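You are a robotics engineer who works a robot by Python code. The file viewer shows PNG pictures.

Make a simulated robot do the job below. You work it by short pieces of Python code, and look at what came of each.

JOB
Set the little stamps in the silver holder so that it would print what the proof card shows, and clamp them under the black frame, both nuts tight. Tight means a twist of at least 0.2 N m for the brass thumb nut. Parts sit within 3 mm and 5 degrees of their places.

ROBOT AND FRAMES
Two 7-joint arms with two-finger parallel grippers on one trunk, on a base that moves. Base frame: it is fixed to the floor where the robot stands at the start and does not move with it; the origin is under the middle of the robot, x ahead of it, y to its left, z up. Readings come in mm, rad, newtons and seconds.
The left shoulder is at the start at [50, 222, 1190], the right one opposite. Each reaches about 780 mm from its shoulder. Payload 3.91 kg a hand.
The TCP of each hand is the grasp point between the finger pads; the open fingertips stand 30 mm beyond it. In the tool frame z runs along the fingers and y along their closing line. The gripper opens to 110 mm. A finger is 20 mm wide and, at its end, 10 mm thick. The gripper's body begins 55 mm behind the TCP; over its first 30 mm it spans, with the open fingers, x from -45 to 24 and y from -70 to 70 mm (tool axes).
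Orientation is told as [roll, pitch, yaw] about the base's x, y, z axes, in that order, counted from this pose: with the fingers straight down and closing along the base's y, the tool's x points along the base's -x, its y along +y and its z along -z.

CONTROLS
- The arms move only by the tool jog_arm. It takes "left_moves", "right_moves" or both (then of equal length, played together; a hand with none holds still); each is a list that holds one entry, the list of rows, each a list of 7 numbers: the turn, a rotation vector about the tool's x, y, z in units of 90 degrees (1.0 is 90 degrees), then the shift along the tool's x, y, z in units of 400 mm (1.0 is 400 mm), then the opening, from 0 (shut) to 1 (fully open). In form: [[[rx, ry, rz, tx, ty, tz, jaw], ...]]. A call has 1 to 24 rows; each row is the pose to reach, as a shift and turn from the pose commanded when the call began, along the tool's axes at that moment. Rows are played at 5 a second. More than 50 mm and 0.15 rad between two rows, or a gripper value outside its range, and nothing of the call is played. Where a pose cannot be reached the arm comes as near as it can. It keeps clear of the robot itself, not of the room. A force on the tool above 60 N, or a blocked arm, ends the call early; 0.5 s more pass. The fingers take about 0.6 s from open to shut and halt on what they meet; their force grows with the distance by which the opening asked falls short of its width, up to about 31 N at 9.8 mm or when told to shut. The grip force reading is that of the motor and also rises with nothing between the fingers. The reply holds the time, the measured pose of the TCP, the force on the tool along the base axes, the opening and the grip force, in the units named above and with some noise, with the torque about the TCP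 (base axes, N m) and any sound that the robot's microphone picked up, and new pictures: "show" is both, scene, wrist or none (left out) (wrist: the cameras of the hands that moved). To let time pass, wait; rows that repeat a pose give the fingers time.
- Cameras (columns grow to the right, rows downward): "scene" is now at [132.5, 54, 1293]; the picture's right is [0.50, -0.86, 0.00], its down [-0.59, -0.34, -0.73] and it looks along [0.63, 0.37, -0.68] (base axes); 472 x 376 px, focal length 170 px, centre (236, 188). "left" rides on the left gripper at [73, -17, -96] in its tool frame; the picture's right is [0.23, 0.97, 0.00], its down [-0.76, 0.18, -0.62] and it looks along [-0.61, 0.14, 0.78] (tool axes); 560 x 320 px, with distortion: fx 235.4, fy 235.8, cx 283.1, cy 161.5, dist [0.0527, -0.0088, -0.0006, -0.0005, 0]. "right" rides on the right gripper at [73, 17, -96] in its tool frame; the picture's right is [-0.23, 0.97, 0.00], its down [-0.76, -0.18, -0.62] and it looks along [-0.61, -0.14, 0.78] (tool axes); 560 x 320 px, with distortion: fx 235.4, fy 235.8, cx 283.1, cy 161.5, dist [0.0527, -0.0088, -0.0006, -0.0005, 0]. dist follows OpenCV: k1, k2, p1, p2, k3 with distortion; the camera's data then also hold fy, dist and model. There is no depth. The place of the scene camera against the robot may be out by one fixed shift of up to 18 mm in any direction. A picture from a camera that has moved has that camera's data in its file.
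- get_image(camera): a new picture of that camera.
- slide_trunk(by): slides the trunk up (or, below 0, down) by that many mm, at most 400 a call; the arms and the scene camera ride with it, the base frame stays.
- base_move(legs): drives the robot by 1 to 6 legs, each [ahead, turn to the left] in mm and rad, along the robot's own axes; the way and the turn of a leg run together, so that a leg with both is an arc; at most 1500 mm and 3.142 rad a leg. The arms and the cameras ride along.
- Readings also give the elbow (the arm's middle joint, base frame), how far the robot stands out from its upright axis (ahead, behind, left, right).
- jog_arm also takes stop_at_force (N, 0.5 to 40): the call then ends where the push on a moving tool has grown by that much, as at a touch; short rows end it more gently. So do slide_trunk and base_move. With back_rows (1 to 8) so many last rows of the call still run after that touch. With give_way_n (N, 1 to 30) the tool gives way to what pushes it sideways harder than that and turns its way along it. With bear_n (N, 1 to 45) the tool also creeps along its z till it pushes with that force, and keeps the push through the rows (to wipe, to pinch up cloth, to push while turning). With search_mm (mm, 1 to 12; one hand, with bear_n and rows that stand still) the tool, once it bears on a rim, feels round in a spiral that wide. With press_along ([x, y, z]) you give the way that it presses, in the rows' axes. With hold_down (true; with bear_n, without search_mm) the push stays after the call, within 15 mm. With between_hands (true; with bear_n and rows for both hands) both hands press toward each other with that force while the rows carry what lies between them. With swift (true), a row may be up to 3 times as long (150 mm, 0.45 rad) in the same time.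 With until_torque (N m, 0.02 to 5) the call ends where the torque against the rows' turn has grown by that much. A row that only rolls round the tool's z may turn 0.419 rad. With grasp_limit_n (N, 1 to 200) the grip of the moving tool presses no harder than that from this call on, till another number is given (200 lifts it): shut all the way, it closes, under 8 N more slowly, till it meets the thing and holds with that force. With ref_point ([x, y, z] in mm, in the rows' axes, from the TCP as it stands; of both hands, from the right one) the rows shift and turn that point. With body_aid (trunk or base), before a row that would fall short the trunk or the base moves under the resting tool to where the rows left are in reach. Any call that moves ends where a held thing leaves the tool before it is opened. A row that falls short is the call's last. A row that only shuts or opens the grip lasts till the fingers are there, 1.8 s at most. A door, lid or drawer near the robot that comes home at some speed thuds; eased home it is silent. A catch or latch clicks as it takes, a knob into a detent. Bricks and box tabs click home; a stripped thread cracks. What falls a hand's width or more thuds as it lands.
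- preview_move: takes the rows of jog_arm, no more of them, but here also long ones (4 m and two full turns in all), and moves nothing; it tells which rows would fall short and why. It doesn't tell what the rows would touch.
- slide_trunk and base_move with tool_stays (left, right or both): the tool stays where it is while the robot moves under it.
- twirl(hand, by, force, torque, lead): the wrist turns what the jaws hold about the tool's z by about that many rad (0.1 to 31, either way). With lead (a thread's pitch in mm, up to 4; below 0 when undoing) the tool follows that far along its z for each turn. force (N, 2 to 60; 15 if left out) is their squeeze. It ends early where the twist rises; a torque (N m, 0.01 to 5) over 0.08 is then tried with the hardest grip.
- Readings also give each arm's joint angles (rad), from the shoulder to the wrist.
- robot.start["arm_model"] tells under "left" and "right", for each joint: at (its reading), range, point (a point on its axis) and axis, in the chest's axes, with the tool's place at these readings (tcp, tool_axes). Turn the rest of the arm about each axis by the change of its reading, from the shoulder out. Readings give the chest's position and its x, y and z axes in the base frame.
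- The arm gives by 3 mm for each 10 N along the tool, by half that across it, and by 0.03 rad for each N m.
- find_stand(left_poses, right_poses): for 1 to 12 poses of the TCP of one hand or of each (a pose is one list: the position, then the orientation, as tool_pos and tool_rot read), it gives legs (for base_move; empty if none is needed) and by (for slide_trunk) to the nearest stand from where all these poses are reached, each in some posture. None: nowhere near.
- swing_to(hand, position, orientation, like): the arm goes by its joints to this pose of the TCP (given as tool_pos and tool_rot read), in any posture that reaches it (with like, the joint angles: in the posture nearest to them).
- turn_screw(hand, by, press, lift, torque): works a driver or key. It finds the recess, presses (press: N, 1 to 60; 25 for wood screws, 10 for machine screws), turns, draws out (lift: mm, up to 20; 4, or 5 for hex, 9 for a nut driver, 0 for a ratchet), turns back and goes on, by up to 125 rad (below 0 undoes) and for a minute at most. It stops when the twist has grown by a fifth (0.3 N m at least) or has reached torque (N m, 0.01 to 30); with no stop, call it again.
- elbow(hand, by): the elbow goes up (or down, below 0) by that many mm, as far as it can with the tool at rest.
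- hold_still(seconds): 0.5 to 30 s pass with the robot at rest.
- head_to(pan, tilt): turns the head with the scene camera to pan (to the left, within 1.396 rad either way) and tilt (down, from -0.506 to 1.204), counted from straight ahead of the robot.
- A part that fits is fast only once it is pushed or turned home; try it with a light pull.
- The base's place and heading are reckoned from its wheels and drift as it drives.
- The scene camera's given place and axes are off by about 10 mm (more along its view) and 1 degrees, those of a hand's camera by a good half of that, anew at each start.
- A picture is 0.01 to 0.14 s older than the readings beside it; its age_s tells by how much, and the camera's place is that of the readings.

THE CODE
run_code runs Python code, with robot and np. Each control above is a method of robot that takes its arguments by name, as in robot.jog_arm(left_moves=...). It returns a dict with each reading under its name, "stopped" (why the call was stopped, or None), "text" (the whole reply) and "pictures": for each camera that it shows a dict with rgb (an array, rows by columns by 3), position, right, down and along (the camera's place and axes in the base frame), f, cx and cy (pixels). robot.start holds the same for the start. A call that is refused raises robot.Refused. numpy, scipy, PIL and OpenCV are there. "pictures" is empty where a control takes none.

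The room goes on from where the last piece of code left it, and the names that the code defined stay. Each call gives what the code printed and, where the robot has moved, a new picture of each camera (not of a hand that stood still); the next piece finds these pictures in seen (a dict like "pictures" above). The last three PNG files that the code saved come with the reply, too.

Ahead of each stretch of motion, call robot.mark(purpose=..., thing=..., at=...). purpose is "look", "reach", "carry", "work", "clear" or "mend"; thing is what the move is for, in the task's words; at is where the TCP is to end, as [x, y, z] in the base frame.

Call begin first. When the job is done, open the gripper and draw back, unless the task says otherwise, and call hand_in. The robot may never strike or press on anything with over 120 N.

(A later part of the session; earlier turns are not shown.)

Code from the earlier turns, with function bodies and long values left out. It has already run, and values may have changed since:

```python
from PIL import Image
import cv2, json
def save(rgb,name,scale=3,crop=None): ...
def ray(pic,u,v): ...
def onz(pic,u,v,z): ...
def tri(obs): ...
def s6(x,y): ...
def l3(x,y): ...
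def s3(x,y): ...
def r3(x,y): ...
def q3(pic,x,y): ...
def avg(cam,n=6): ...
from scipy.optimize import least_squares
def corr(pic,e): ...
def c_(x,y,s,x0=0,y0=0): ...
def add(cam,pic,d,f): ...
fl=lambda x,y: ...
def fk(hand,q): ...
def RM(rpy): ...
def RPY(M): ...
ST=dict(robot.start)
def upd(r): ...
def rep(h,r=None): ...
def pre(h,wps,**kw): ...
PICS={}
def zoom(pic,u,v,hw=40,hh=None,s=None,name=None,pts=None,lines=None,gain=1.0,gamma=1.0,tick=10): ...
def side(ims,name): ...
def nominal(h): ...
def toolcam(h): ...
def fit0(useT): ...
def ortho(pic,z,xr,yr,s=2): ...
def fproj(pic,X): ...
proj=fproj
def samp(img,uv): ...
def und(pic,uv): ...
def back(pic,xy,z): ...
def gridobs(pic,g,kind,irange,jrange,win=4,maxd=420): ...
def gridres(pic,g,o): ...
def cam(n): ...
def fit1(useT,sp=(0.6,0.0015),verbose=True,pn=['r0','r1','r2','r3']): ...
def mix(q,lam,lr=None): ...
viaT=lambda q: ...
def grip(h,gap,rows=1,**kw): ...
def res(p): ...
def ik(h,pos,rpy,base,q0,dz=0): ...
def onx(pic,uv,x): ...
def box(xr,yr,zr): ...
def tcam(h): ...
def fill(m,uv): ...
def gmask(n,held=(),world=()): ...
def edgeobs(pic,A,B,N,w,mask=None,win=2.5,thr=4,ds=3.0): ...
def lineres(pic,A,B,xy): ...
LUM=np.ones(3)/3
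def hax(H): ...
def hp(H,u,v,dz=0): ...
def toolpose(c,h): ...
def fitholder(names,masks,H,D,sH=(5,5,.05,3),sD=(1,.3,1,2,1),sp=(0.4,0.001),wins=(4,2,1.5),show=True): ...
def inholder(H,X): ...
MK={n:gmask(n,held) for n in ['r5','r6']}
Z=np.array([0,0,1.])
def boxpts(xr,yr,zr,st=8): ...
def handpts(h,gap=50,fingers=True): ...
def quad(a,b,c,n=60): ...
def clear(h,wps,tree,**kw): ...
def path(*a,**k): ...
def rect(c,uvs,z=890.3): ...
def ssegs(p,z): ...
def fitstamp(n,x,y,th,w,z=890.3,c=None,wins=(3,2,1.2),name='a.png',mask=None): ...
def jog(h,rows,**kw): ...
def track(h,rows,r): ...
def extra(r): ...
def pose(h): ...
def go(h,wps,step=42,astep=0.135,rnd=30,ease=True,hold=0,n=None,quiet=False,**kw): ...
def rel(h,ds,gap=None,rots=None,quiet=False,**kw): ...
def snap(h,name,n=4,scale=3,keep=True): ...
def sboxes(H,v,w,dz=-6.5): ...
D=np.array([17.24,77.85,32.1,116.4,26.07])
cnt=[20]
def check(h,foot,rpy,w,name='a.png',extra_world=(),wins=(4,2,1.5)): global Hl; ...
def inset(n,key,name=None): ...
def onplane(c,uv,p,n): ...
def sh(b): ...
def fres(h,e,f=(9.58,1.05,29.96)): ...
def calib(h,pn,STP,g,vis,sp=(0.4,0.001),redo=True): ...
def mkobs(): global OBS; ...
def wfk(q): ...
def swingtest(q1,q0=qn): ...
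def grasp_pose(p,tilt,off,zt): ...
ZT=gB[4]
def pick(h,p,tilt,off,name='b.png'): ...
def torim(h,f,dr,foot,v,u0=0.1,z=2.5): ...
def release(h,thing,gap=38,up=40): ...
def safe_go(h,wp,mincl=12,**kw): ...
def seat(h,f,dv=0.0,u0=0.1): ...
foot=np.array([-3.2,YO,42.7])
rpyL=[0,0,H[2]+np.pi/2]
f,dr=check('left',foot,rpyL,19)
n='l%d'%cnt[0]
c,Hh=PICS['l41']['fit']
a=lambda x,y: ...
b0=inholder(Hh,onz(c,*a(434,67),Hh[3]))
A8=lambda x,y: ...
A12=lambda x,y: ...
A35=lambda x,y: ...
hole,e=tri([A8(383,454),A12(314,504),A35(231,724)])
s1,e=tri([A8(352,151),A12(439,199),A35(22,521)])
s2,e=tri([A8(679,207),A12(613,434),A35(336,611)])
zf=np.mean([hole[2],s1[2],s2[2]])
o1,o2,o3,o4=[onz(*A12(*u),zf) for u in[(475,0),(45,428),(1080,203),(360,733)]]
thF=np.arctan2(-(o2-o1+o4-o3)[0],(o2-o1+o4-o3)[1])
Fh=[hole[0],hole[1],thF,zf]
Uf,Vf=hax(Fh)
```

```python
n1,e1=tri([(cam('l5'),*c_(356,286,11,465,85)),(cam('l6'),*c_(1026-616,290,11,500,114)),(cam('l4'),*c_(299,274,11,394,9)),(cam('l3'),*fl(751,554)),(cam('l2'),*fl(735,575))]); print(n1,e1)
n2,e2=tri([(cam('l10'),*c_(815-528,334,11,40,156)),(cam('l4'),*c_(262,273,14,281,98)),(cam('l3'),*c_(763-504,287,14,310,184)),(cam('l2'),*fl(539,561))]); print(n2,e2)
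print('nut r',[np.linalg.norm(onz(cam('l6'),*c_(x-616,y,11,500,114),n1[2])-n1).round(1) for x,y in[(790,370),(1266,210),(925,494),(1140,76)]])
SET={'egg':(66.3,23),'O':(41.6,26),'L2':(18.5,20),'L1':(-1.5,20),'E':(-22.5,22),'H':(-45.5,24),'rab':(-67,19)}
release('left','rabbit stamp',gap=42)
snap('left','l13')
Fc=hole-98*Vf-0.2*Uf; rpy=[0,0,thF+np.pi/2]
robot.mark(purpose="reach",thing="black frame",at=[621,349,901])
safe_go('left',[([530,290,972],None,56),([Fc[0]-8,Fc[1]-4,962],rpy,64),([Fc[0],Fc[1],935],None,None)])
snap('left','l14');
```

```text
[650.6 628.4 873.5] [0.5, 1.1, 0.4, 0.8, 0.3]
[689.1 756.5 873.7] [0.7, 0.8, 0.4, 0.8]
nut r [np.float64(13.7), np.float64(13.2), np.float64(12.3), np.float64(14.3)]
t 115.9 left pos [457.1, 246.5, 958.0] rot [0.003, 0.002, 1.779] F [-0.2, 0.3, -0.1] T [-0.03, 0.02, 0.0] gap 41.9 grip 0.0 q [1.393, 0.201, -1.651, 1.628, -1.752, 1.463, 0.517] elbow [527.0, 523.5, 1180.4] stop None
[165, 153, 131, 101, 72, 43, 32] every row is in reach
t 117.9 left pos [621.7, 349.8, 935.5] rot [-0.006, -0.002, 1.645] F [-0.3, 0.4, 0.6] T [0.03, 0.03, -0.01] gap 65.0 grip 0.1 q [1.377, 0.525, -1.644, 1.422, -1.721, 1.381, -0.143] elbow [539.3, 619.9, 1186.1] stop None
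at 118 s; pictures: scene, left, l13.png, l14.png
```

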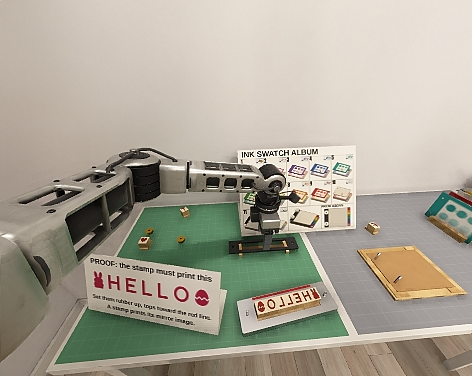

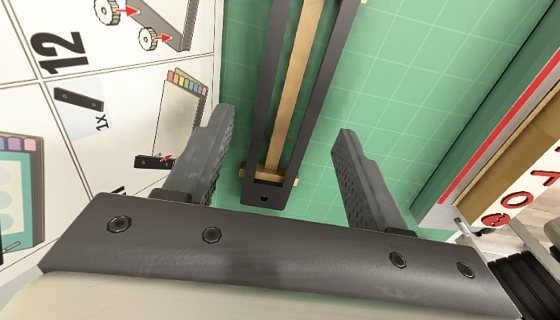

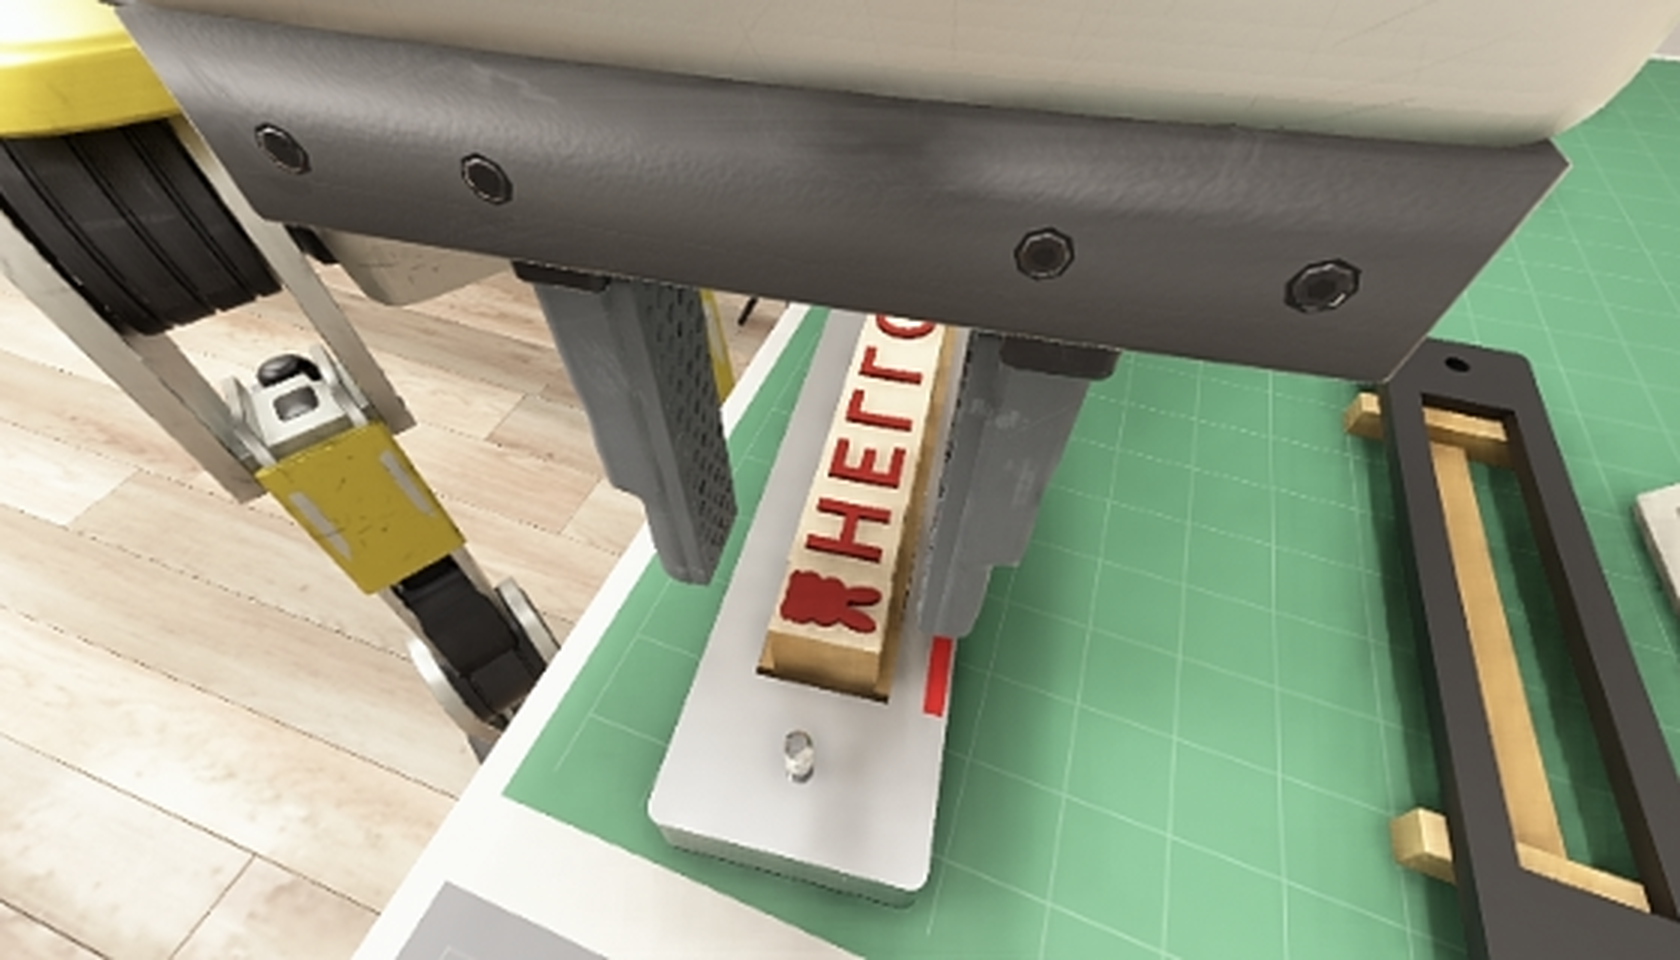

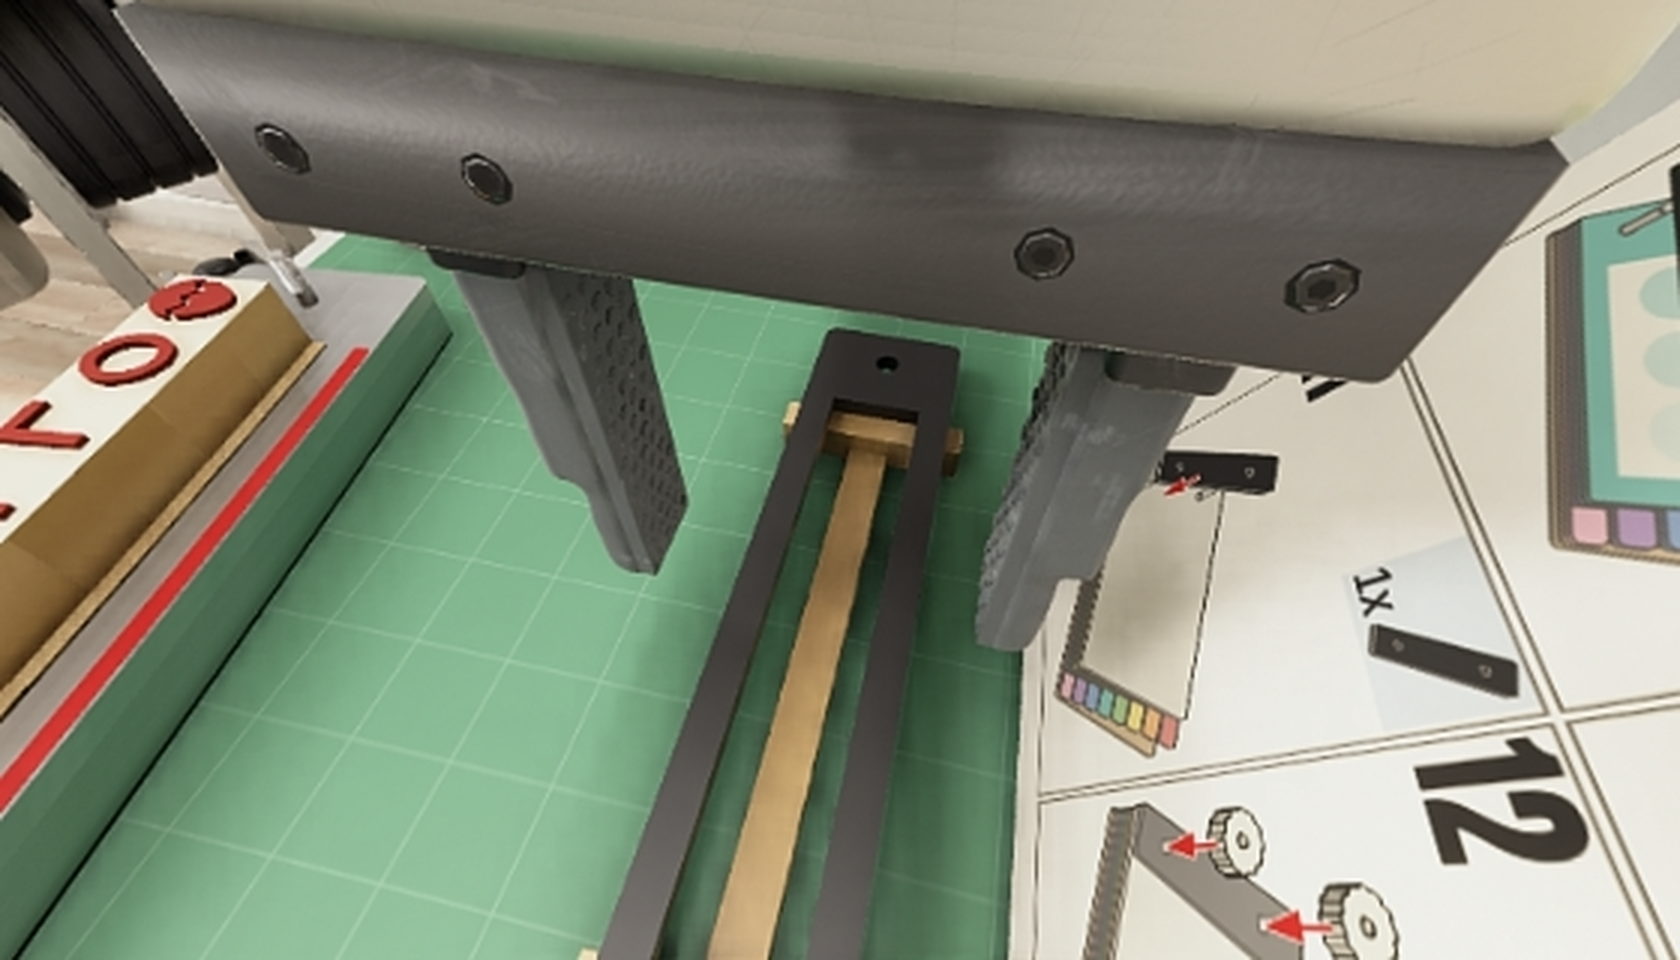

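```python
def fsegs(F,FD=(23,112.5,13.5,78.6)):
    fw,fl_,sw,sl=FD; U,V=hax(F); f=lambda u,v:hp(F,u,v); G=[0,1,0]
    return [(f(fw,-fl_+6),f(fw,fl_-6),U,G),(f(-fw,-fl_+6),f(-fw,fl_-6),-U,G),(f(-fw+6,fl_),f(fw-6,fl_),V,G),(f(sw,-sl+3),f(sw,sl-8),-U,G)]
def fitframe(n,F,name='a.png'):
    c=cam(n); p=np.array(F,float); p0=p.copy(); sg=np.array([3,3,.02,1.0]); m=gmask(n)
    for win in(4,2,1.5):
        XY=[edgeobs(c,A,B,N,w,m,win) for A,B,N,w in fsegs(p)]; XY=[und(c,o) if len(o) else o for o in XY]
        s=least_squares(lambda p:np.concatenate([lineres(c,s[0],s[1],xy)/.5 for s,xy in zip(fsegs(p),XY) if len(xy)]+[(p-p0)/sg]),p,x_scale=sg,loss='soft_l1'); p=s.x
    tp,tM=toolpose(c,'left'); print('frame',p.round(4).tolist(),[len(x) for x in XY],'tip in frame',inholder(p,tp+30*tM[:,2]),'rot',RPY(tM)-[0,0,p[2]+np.pi/2])
    if name: zoom(c,290,125,110,125,s=4,name=name,gain=1.3,lines=[proj(c,np.linspace(A,B,20)) for A,B,_,_ in fsegs(p)])
    return p
F=fitframe('l14',[Fc[0],Fc[1],thF,878.8],None)
safe_go('left',[([F[0],F[1],918],[0,0,F[2]+np.pi/2],58),([F[0],F[1],878.8+22.8],None,None)],step=18)
snap('left','l15',keep=False); F=fitframe('l15',F)
```

```text
frame [620.7668, 348.7632, 0.0744, 878.8739] [48, 74, 11, 46] tip in frame [ 1.298  1.283 27.151] rot [-0.007 -0.002 -0.   ]
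[29, 22, 18] every row is in reach
t 119.0 left pos [620.1, 347.9, 901.5] rot [0.001, -0.003, 1.644] F [-0.8, 0.7, -0.4] T [0.01, 0.01, 0.01] gap 57.6 grip 0.0 q [1.319, 0.497, -1.662, 1.363, -1.747, 1.325, -0.162] elbow [538.2, 614.1, 1168.4] stop None
frame [621.1003, 348.7881, 0.075, 877.8514] [27, 63, 0, 50] tip in frame [-0.258  0.221 -6.388] rot [ 0.001 -0.003 -0.001]
a.png x0,y0,s 180 0 4
at 119 s; pictures: scene, left, a.png
```

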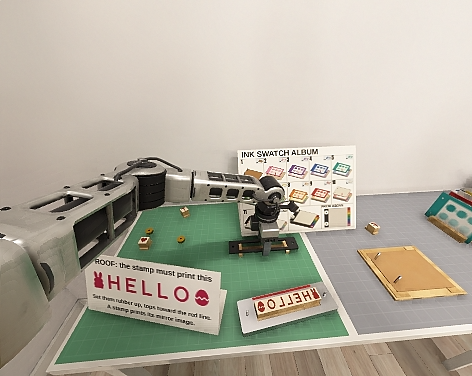

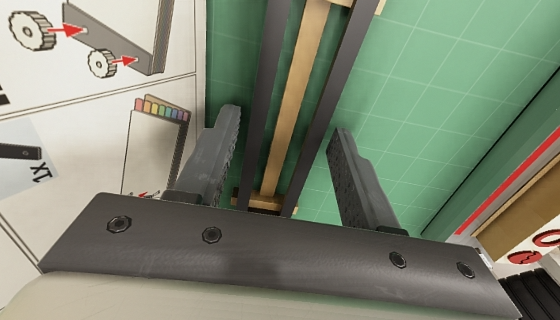

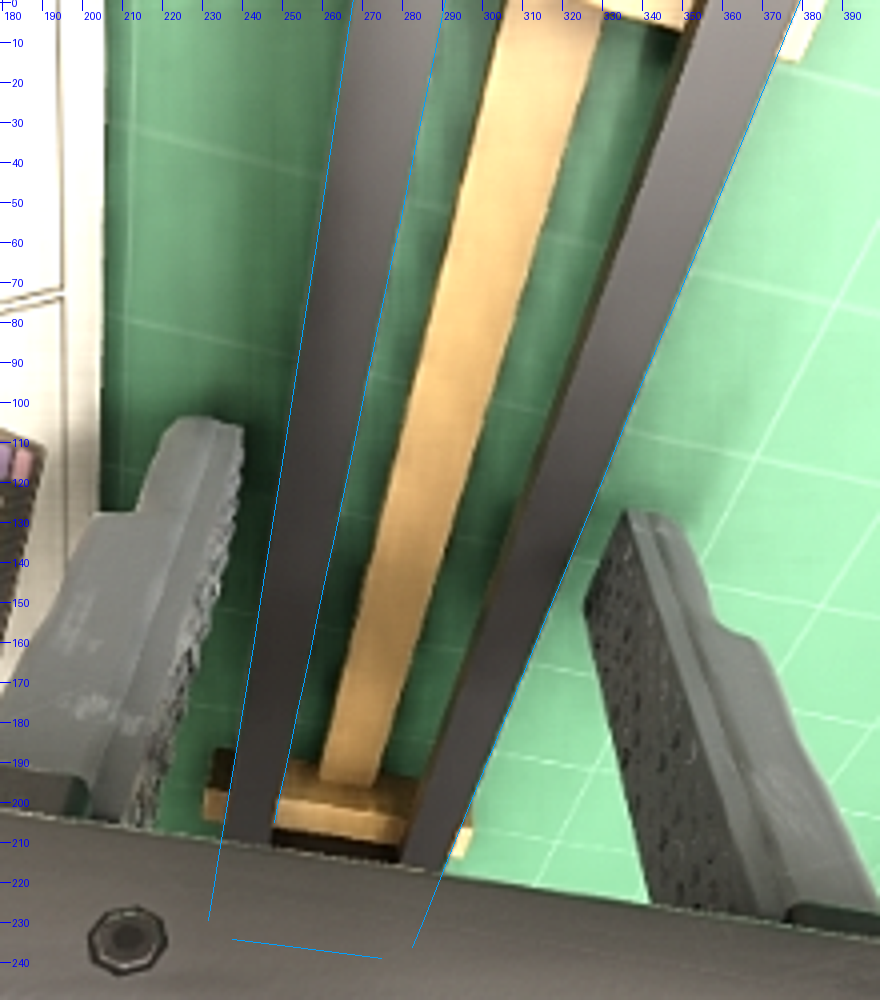

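```python
rel('left',[Z*0],gap=0); snap('left','l16',keep=False)
tp,tM=toolpose(cam('l16'),'left'); pitchF=RPY(tM)[1]; print(pitchF)
Hs=np.array([PICS[k]['fit'][1] for k in PICS if 'fit' in PICS[k] and k[0]=='l']); H=Hs.mean(0); print(H,Hs.std(0)); U,V=hax(H)
rpyF=[0,pitchF,H[2]+np.pi/2]; tgt=hp(H,0,0,31+29.2)
robot.mark(purpose="carry",thing="black frame",at=[float(x) for x in hp(H,0,0,30.5).round()])
assert 43<ST['left_finger_gap']<47
safe_go('left',[([616,347,950],None,None),([560,335,960],rpyF,None),(tgt+[20,3,14],None,None),(tgt,None,None)],step=30,rnd=20)
snap('left','l17',keep=False)
side([zoom(PICS[k],295,112,75,112,s=4,gain=1.2) for k in('l16','l17')],'a.png')
side([zoom(PICS[k],262,200,35,22,s=10,gain=1.4) for k in('l16','l17')],'b.png')
```

```text
t 119.9 left pos [619.9, 348.1, 902.4] rot [0.001, -0.003, 1.644] F [-0.5, 0.2, 0.1] T [-0.05, -0.01, -0.03] gap 45.1 grip 31.3 q [1.319, 0.497, -1.662, 1.365, -1.747, 1.325, -0.162] elbow [536.5, 614.6, 1168.1] stop None
-0.003136656332036303
[444.23  314.933   0.207 883.143] [0.508 0.392 0.001 0.382]
[43, 61, 84, 105, 104, 103, 102, 101, 100] every row is in reach
t 122.1 left pos [443.5, 315.6, 944.3] rot [0.001, 0.002, 1.78] F [0.9, 0.1, -1.0] T [0.0, -0.02, 0.01] gap 45.1 grip 31.5 q [1.356, 0.405, -1.688, 1.911, -1.826, 1.449, 0.609] elbow [535.5, 582.7, 1174.2] stop None
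at 122 s; pictures: scene, left, a.png, b.png
```

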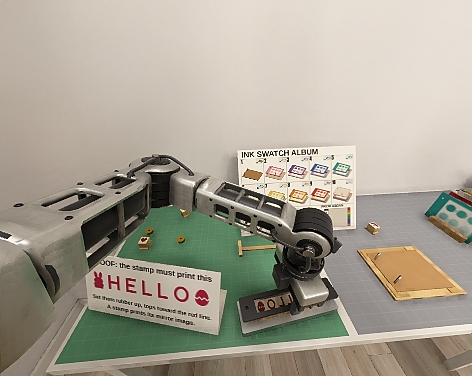

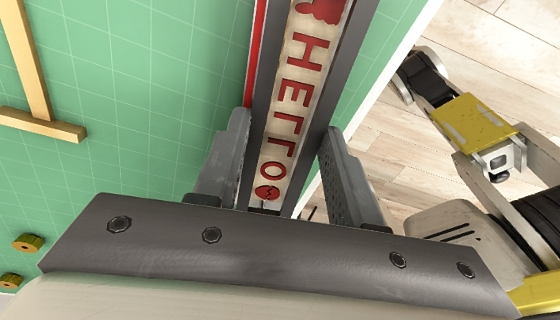

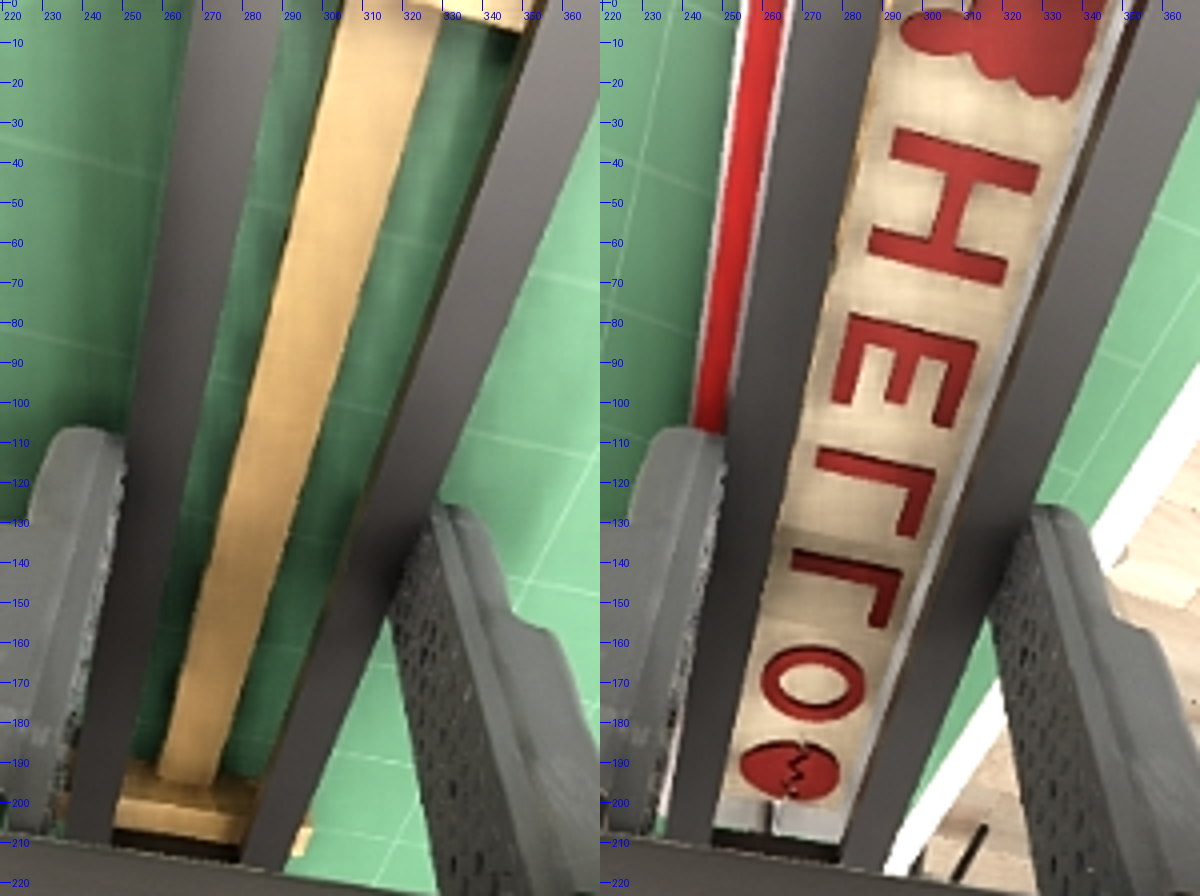

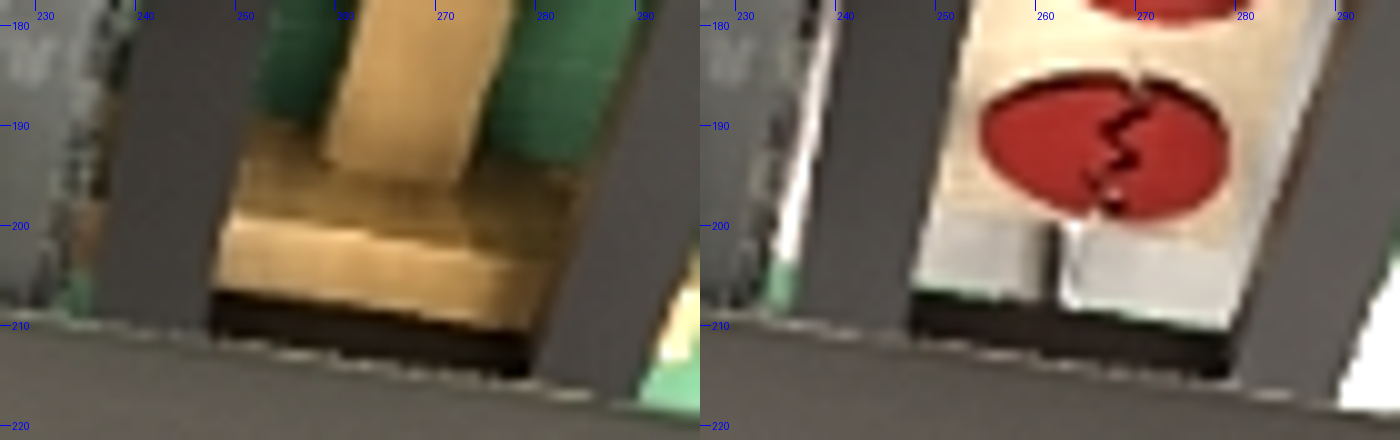

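```python
def edgeline(c,A,B,N,w,Hh,mask=None,win=2.5,thr=3):
    o=edgeobs(c,A,B,N,w,mask,win,thr=thr,ds=2)
    if len(o)<3: return None
    X=inholder(Hh,back(c,und(c,o),A[2])[0]); return X
def robfit(X):
    s=least_squares(lambda p:p[0]+p[1]*X[:,1]-X[:,0],[np.median(X[:,0]),0],loss='soft_l1',f_scale=0.1,x_scale=[1,.01]); return [round(float(s.x[0]),2),round(float(s.x[1]),4),len(X),int(X[:,1].min()),int(X[:,1].max()),round(float(np.std(s.fun)),2)]
def framecheck(n,ft=23.2):
    c=cam(n); tp,tM=toolpose(c,'left'); m=gmask(n); ctr=tp+ft*tM[:,2]; f=inholder(H,ctr); print('frame top centre by pose',f,RPY(tM)-[0,pitchF,H[2]+np.pi/2])
    out={}
    for name,u,z,N,w,v0,v1 in [('slot+',13.5+f[0],f[2],-U,LUM,-70,72),('slot-(low)',-13.5+f[0],f[2]-6,U,LUM,-70,72),('out-',-23+f[0],f[2],-U,[0,1,0],-70,72),('out+',23+f[0],f[2],U,LUM,-70,-15),('stamp-',-13,23.2,U,[1,0,-1],-70,72),('stamp+',13,23.2,-U,[0,0,1],-70,-40),('red',26.07,0,-U,[0,.5,.5],-70,-40),('redout',31,0,U,[0,.5,.5],-70,-10)]:
        X=edgeline(c,hp(H,u,v0,z),hp(H,u,v1,z),N,w,H,m)
        if X is not None: out[name]=robfit(X); print(name,out[name])
    return out
o=framecheck('l17')
def hortho(c,Hh,dz,s=8,ur=(-22,22),vr=(-84,84)):
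    us=np.arange(ur[1],ur[0],-1/s); vs=np.arange(vr[1],vr[0],-1/s); UU,VV=np.meshgrid(us,vs,indexing='ij'); U_,V_=hax(Hh)
    uv=proj(c,hp(Hh,0,0,dz)+UU.reshape(-1,1)*U_+VV.reshape(-1,1)*V_).reshape(*UU.shape,2).astype(np.float32)
    return cv2.remap(c['rgb'],uv[...,0],uv[...,1],cv2.INTER_CUBIC)
def glyphs(c,Hh):
    im=hortho(c,Hh,24.0).astype(float); red=np.clip(((im[...,0]-im[...,1])/(im[...,0]+im[...,1]+1)-0.17)/0.1,0,1); out={}
    for k,(v,w) in SET.items():
        j0,j1=int((84-v-w/2)*8),int((84-v+w/2)*8); a_=red[80:-80,j0:j1]
        if a_.sum()>500: ii,jj=np.indices(a_.shape); out[k]=(round(12-(a_*ii).sum()/a_.sum()/8,2),round(84-(j0+(a_*jj).sum()/a_.sum())/8,2))
    return {k:tuple(map(float,v)) for k,v in out.items()}
MK['l13']=gmask('l13',world=[b for v,w in SET.values() for b in sboxes(H,v,w+1)])
H13,_,C13=fitholder(['l13'],MK,H,D,sD=(.05,)*5,show=False)
print(glyphs(C13['l13'],H13)); print(glyphs(cam('l17'),H))
tc=tcam('left'); print('slot end in tool',[onz(tc,*c_(x,y,10,227,178),29.2) for x,y in[(915-700,288),(1228-700,328)]])
Image.fromarray(np.vstack([hortho(C13['l13'],H13,24),hortho(cam('l17'),H,24)])).save('a.png')
```

```text
frame top centre by pose [ 0.119  0.739 37.616] [0.    0.004 0.004]
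slot+ [13.84, -0.0035, 87, -64, 71, 0.18]
slot-(low) [-13.16, -0.0041, 90, -69, 71, 0.04]
out- [-22.49, -0.0036, 70, -69, 71, 0.08]
out+ [23.16, -0.0056, 50, -62, -18, 0.05]
stamp- [-13.21, 0.0048, 88, -69, 70, 0.53]
stamp+ [12.22, -0.0203, 28, -63, -40, 0.33]
red [25.68, 0.0007, 19, -57, -40, 0.04]
redout [30.59, -0.0005, 44, -56, -10, 0.05]
{'O': (0.43, 36.84), 'L2': (-1.74, 15.97), 'L1': (-1.86, -4.0), 'E': (0.12, -23.72), 'H': (-0.22, -45.2), 'rab': (-0.76, -66.75)}
{'egg': (-0.54, 67.08), 'O': (-0.19, 42.53), 'L2': (-2.64, 16.71), 'L1': (-2.8, -3.23), 'E': (-0.51, -23.07), 'H': (-0.81, -44.76), 'rab': (-2.68, -64.52)}
slot end in tool [array([-78.498, -13.205,  29.2  ]), array([-77.644,  13.27 ,  29.2  ])]
at 122 s; pictures: a.png
```

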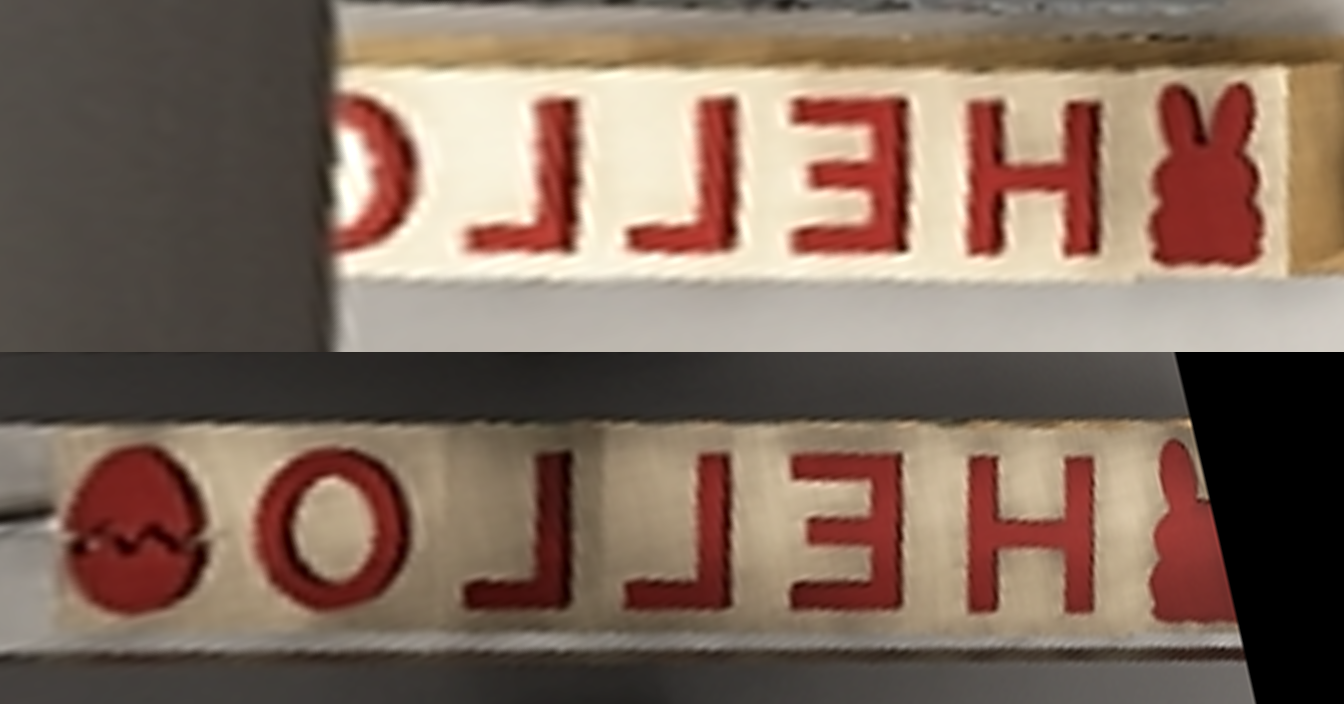

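```python
d=U*-0.7+V*0.5
rel('left',[d-Z*2,d-Z*6],rots=[Z*-0.0045]*2)
snap('left','l18',keep=False); o=framecheck('l18'); print(glyphs(cam('l18'),H))
Image.fromarray(np.vstack([hortho(cam('l18'),H,23.2,ur=(-34,34))])).save('a.png')
```

```text
t 122.7 left pos [444.1, 314.2, 937.9] rot [0.001, 0.0, 1.773] F [0.4, -0.6, -0.1] T [0.03, 0.0, 0.02] gap 45.1 grip 31.6 q [1.344, 0.403, -1.696, 1.902, -1.838, 1.44, 0.597] elbow [538.0, 585.6, 1172.6] stop None
frame top centre by pose [-0.244 -0.07  31.2  ] [ 0.001  0.003 -0.005]
slot+ [13.46, 0.0041, 88, -66, 71, 0.11]
slot-(low) [-13.51, 0.0052, 90, -69, 71, 0.11]
out- [-22.86, 0.005, 70, -69, 71, 0.04]
out+ [22.81, 0.0032, 50, -63, -19, 0.06]
stamp- [-12.83, 0.0058, 69, -67, 69, 0.47]
stamp+ [12.59, -0.0039, 30, -64, -40, 0.07]
red [26.06, 0.0026, 21, -59, -40, 0.06]
redout [30.87, -0.0011, 46, -57, -10, 0.05]
{'egg': (-0.42, 66.24), 'O': (-0.04, 41.5), 'L2': (-2.49, 15.8), 'L1': (-2.54, -4.16), 'E': (-0.31, -23.94), 'H': (-0.46, -45.67), 'rab': (-2.36, -65.52)}
at 123 s; pictures: scene, left, a.png
```

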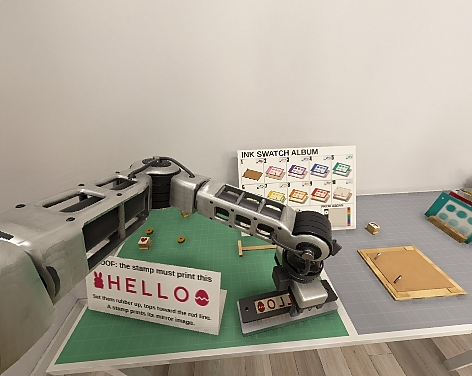

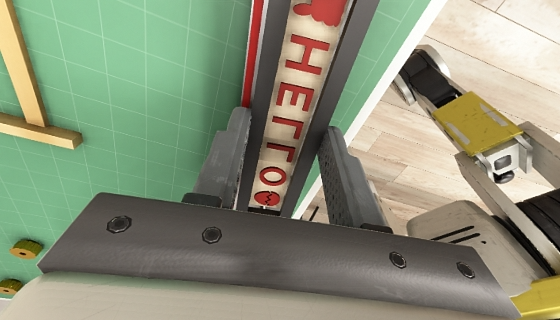

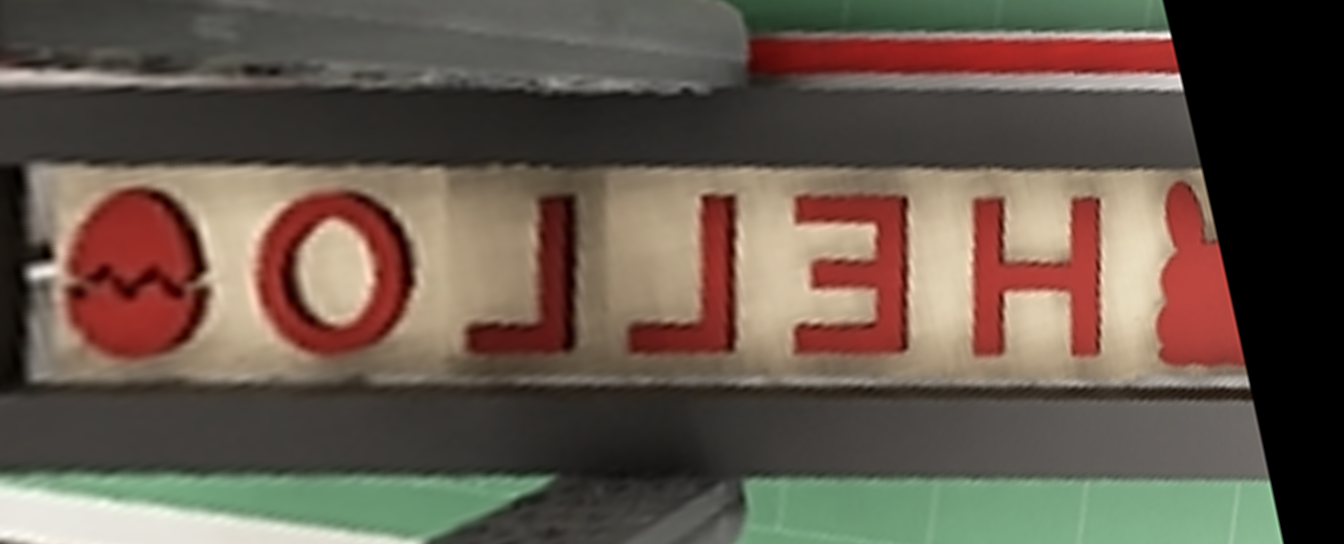

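```python
rel('left',[-Z*x for x in (1.5,3,5,7,9,12,16,20,22,23.5,25,26,27)],stop_at_force=5)
snap('left','l19',keep=False); o=framecheck('l19')
zoom(PICS['l19'],290,112,85,112,s=4,gain=1.2,name='a.png'); snap('scene','s11',keep=False); zoom(PICS['s11'],288,300,60,40,s=10,name='b.png')
```

```text
t 124.5 left pos [443.0, 313.7, 929.7] rot [0.002, 0.005, 1.774] F [-0.6, -3.3, -0.9] T [-0.16, -0.02, 0.03] gap 45.1 grip 31.1 q [1.332, 0.405, -1.705, 1.897, -1.857, 1.424, 0.597] elbow [533.7, 585.4, 1170.0] stop stopped in row 7 (left hand): the force on the tool changed by as much as was asked; the commanded pose now lies on the row's line, as far along as the tool got
frame top centre by pose [-0.897 -0.81  23.712] [ 0.002  0.008 -0.003]
slot+ [12.44, 0.0029, 88, -66, 71, 0.11]
slot-(low) [-15.17, 0.0021, 90, -69, 71, 0.11]
out- [-23.48, 0.0038, 70, -69, 70, 0.04]
out+ [22.16, 0.0018, 50, -64, -19, 0.06]
stamp- [-13.83, 0.0007, 71, -69, 70, 0.87]
stamp+ [11.3, -0.0185, 33, -66, -40, 0.12]
red [25.09, -0.0018, 24, -61, -40, 0.05]
redout [30.13, -0.001, 49, -59, -10, 0.05]
a.png x0,y0,s 205 0 4
b.png x0,y0,s 228 260 10
at 125 s; pictures: scene, left, a.png, b.png
```

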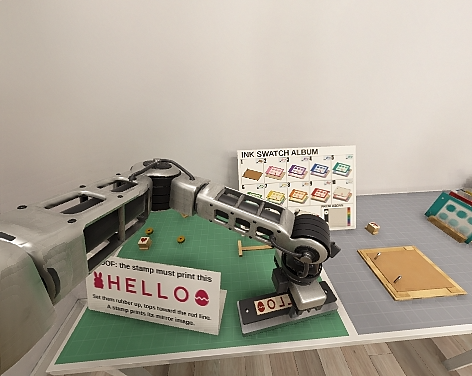

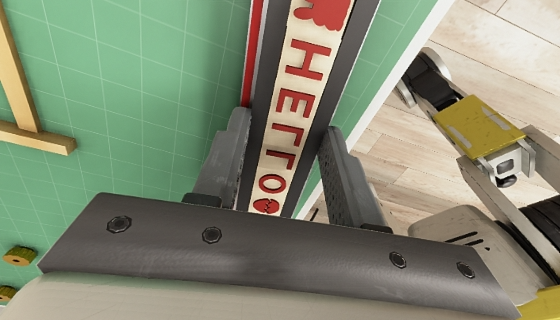

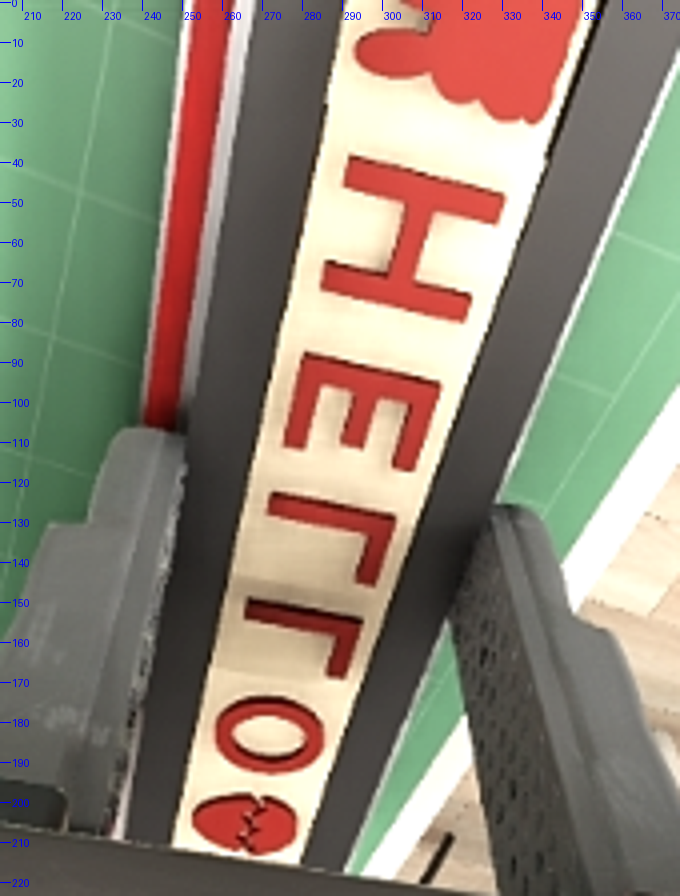

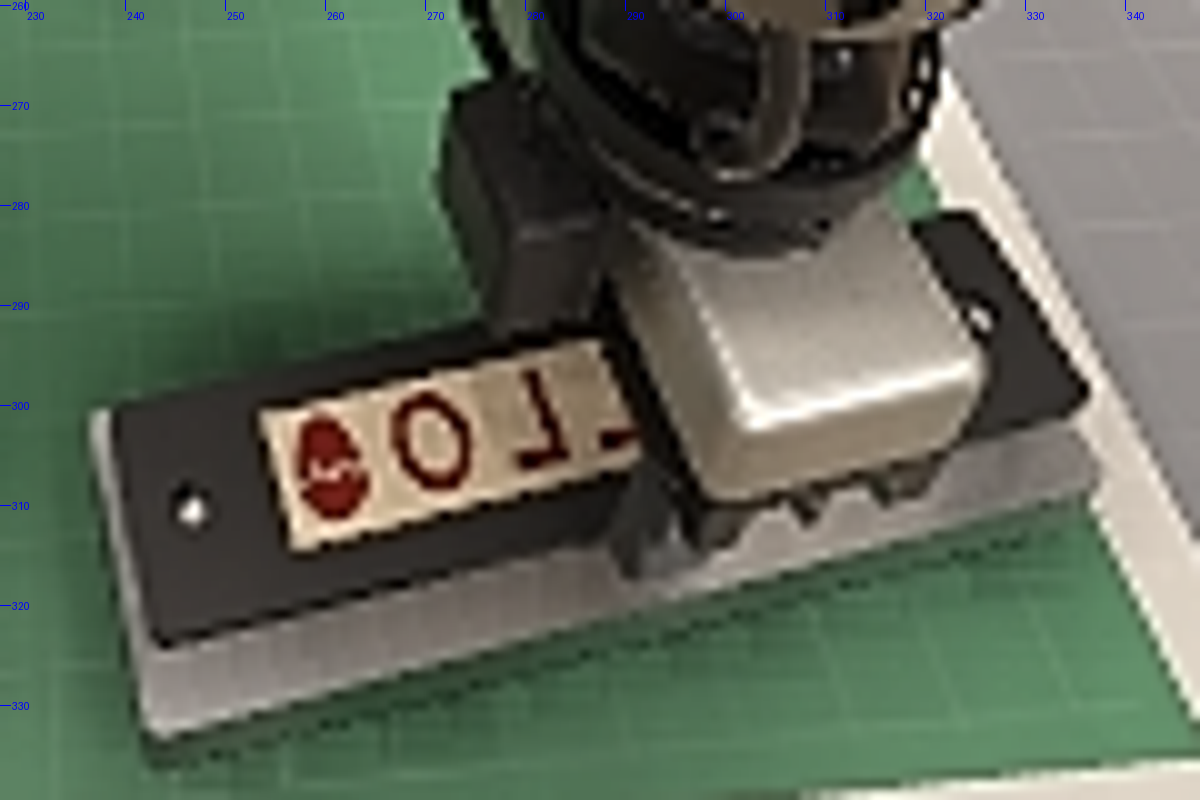

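```python
d=-V*1.0
rel('left',[d-Z*x for x in (0.3,2,4,7,11,14,16,17.5,18.5,19.5,20.5)],rots=[Z*0.001]*11,stop_at_force=6)
snap('left','l20',keep=False); tp,tM=toolpose(cam('l20'),'left'); print('frame top',inholder(H,tp+23.2*tM[:,2]))
zoom(PICS['l20'],290,112,85,112,s=4,gain=1.2,name='a.png'); snap('scene','s11',keep=False); zoom(PICS['s11'],288,300,60,40,s=10,name='b.png')
```

```text
t 127.1 left pos [444.0, 314.4, 915.0] rot [0.002, -0.001, 1.773] F [-0.1, -0.1, 0.2] T [-0.06, -0.07, 0.0] gap 45.1 grip 31.3 q [1.304, 0.393, -1.726, 1.869, -1.885, 1.403, 0.588] elbow [531.5, 583.5, 1156.8] stop stopped in row 10 (left hand): the force on the tool changed by as much as was asked; the commanded pose now lies on the row's line, as far along as the tool got
frame top [ 0.64  -0.55   8.132]
a.png x0,y0,s 205 0 4
b.png x0,y0,s 228 260 10
at 127 s; pictures: scene, left, a.png, b.png
```

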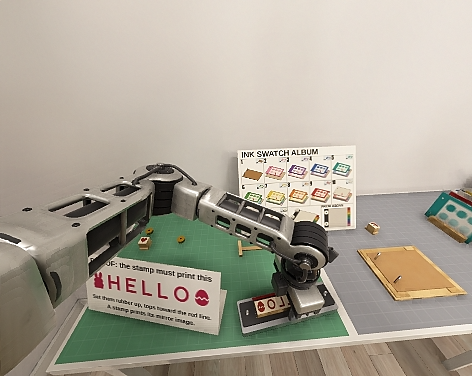

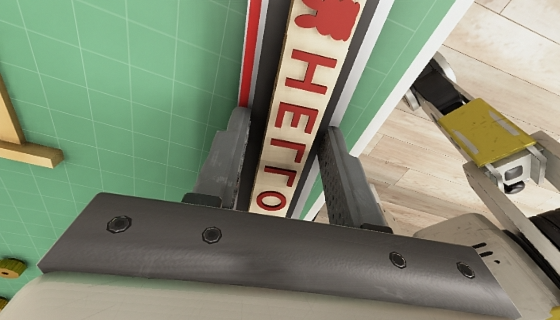

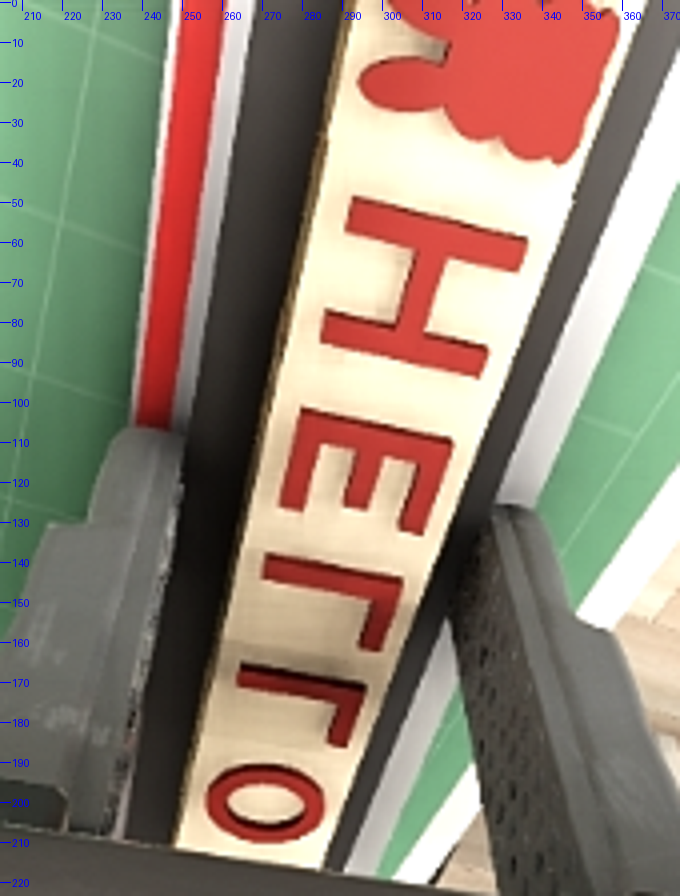

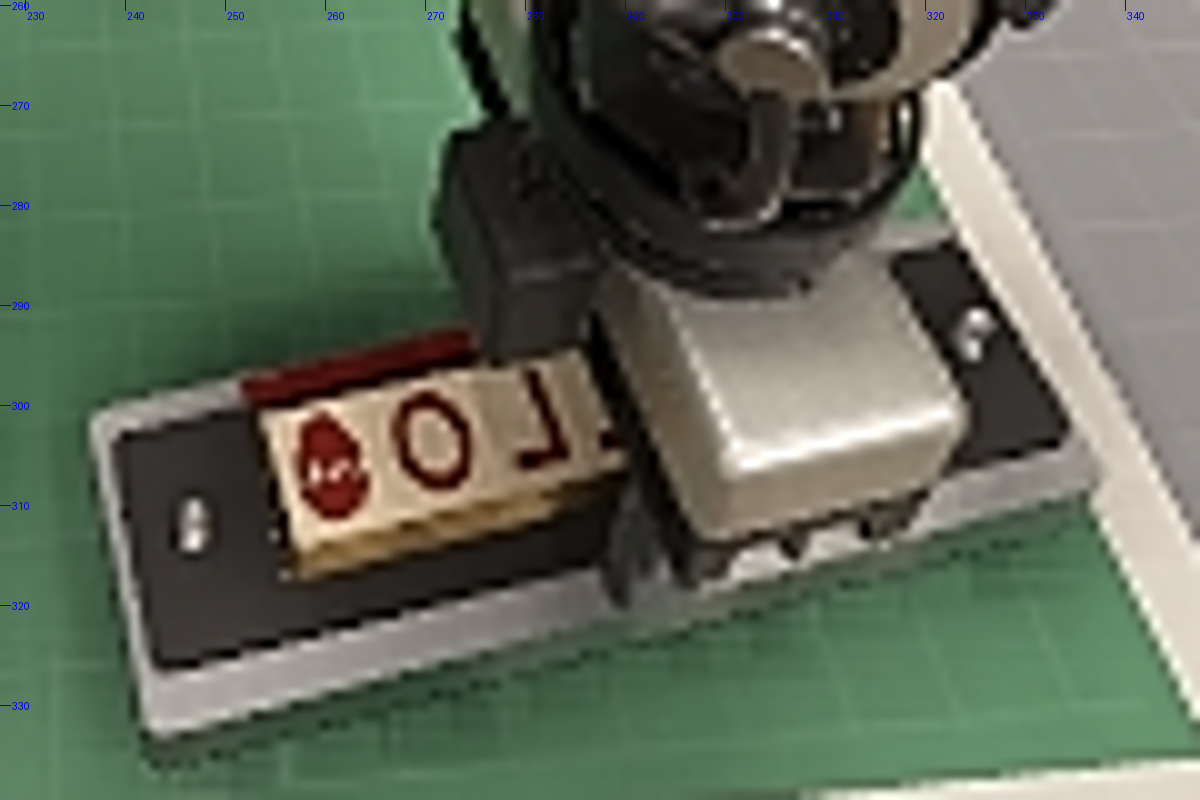

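```python
tc=tcam('left'); print('plate corners',[onz(tc,*fl(*u),-55) for u in[(262,216),(1385,381)]],[onx(tc,fl(*u),24) for u in[(116,9),(1568,165)]])
release('left','black frame',gap=56,up=42); snap('left','l21')
thN=0.35; rpy=[0,0,thN+np.pi/2]; eN=-5.0
tgt=np.array([n1[0],n1[1],ZT+33.0])-RM(rpy)@[eN,0,0]
robot.mark(purpose="reach",thing="brass thumb nut",at=[float(x) for x in tgt.round()])
safe_go('left',[([560,380,968],None,None),([635,585,962],rpy,44),(tgt+36*Z,None,None)])
snap('left','l22',keep=False); zoom(PICS['l22'],290,115,45,40,s=10,name='a.png',pts=proj(cam('l22'),n1))
```

```text
plate corners [array([ 21.16 ,  57.247, -55.   ]), array([ 21.176, -56.332, -55.   ])] [array([ 24.   ,  53.584, -75.619]), array([ 24.   , -54.419, -75.386])]
t 128.2 left pos [445.1, 315.5, 956.3] rot [0.001, 0.0, 1.774] F [-0.2, 0.0, -0.8] T [-0.04, 0.0, 0.04] gap 56.1 grip 0.0 q [1.374, 0.414, -1.663, 1.929, -1.801, 1.473, 0.602] elbow [540.0, 588.9, 1175.9] stop None
[94, 82, 71, 56, 48, 55, 62, 69, 76, 84, 88] every row is in reach
t 130.9 left pos [650.8, 624.6, 929.9] rot [-0.001, -0.004, 1.92] F [0.6, 0.8, 0.8] T [0.04, 0.01, 0.0] gap 44.0 grip 0.1 q [1.321, 1.271, -1.646, 1.679, -1.684, 1.271, -0.356] elbow [457.6, 819.0, 1209.8] stop None
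a.png x0,y0,s 245 75 10
at 131 s; pictures: scene, left, l21.png, a.png
```

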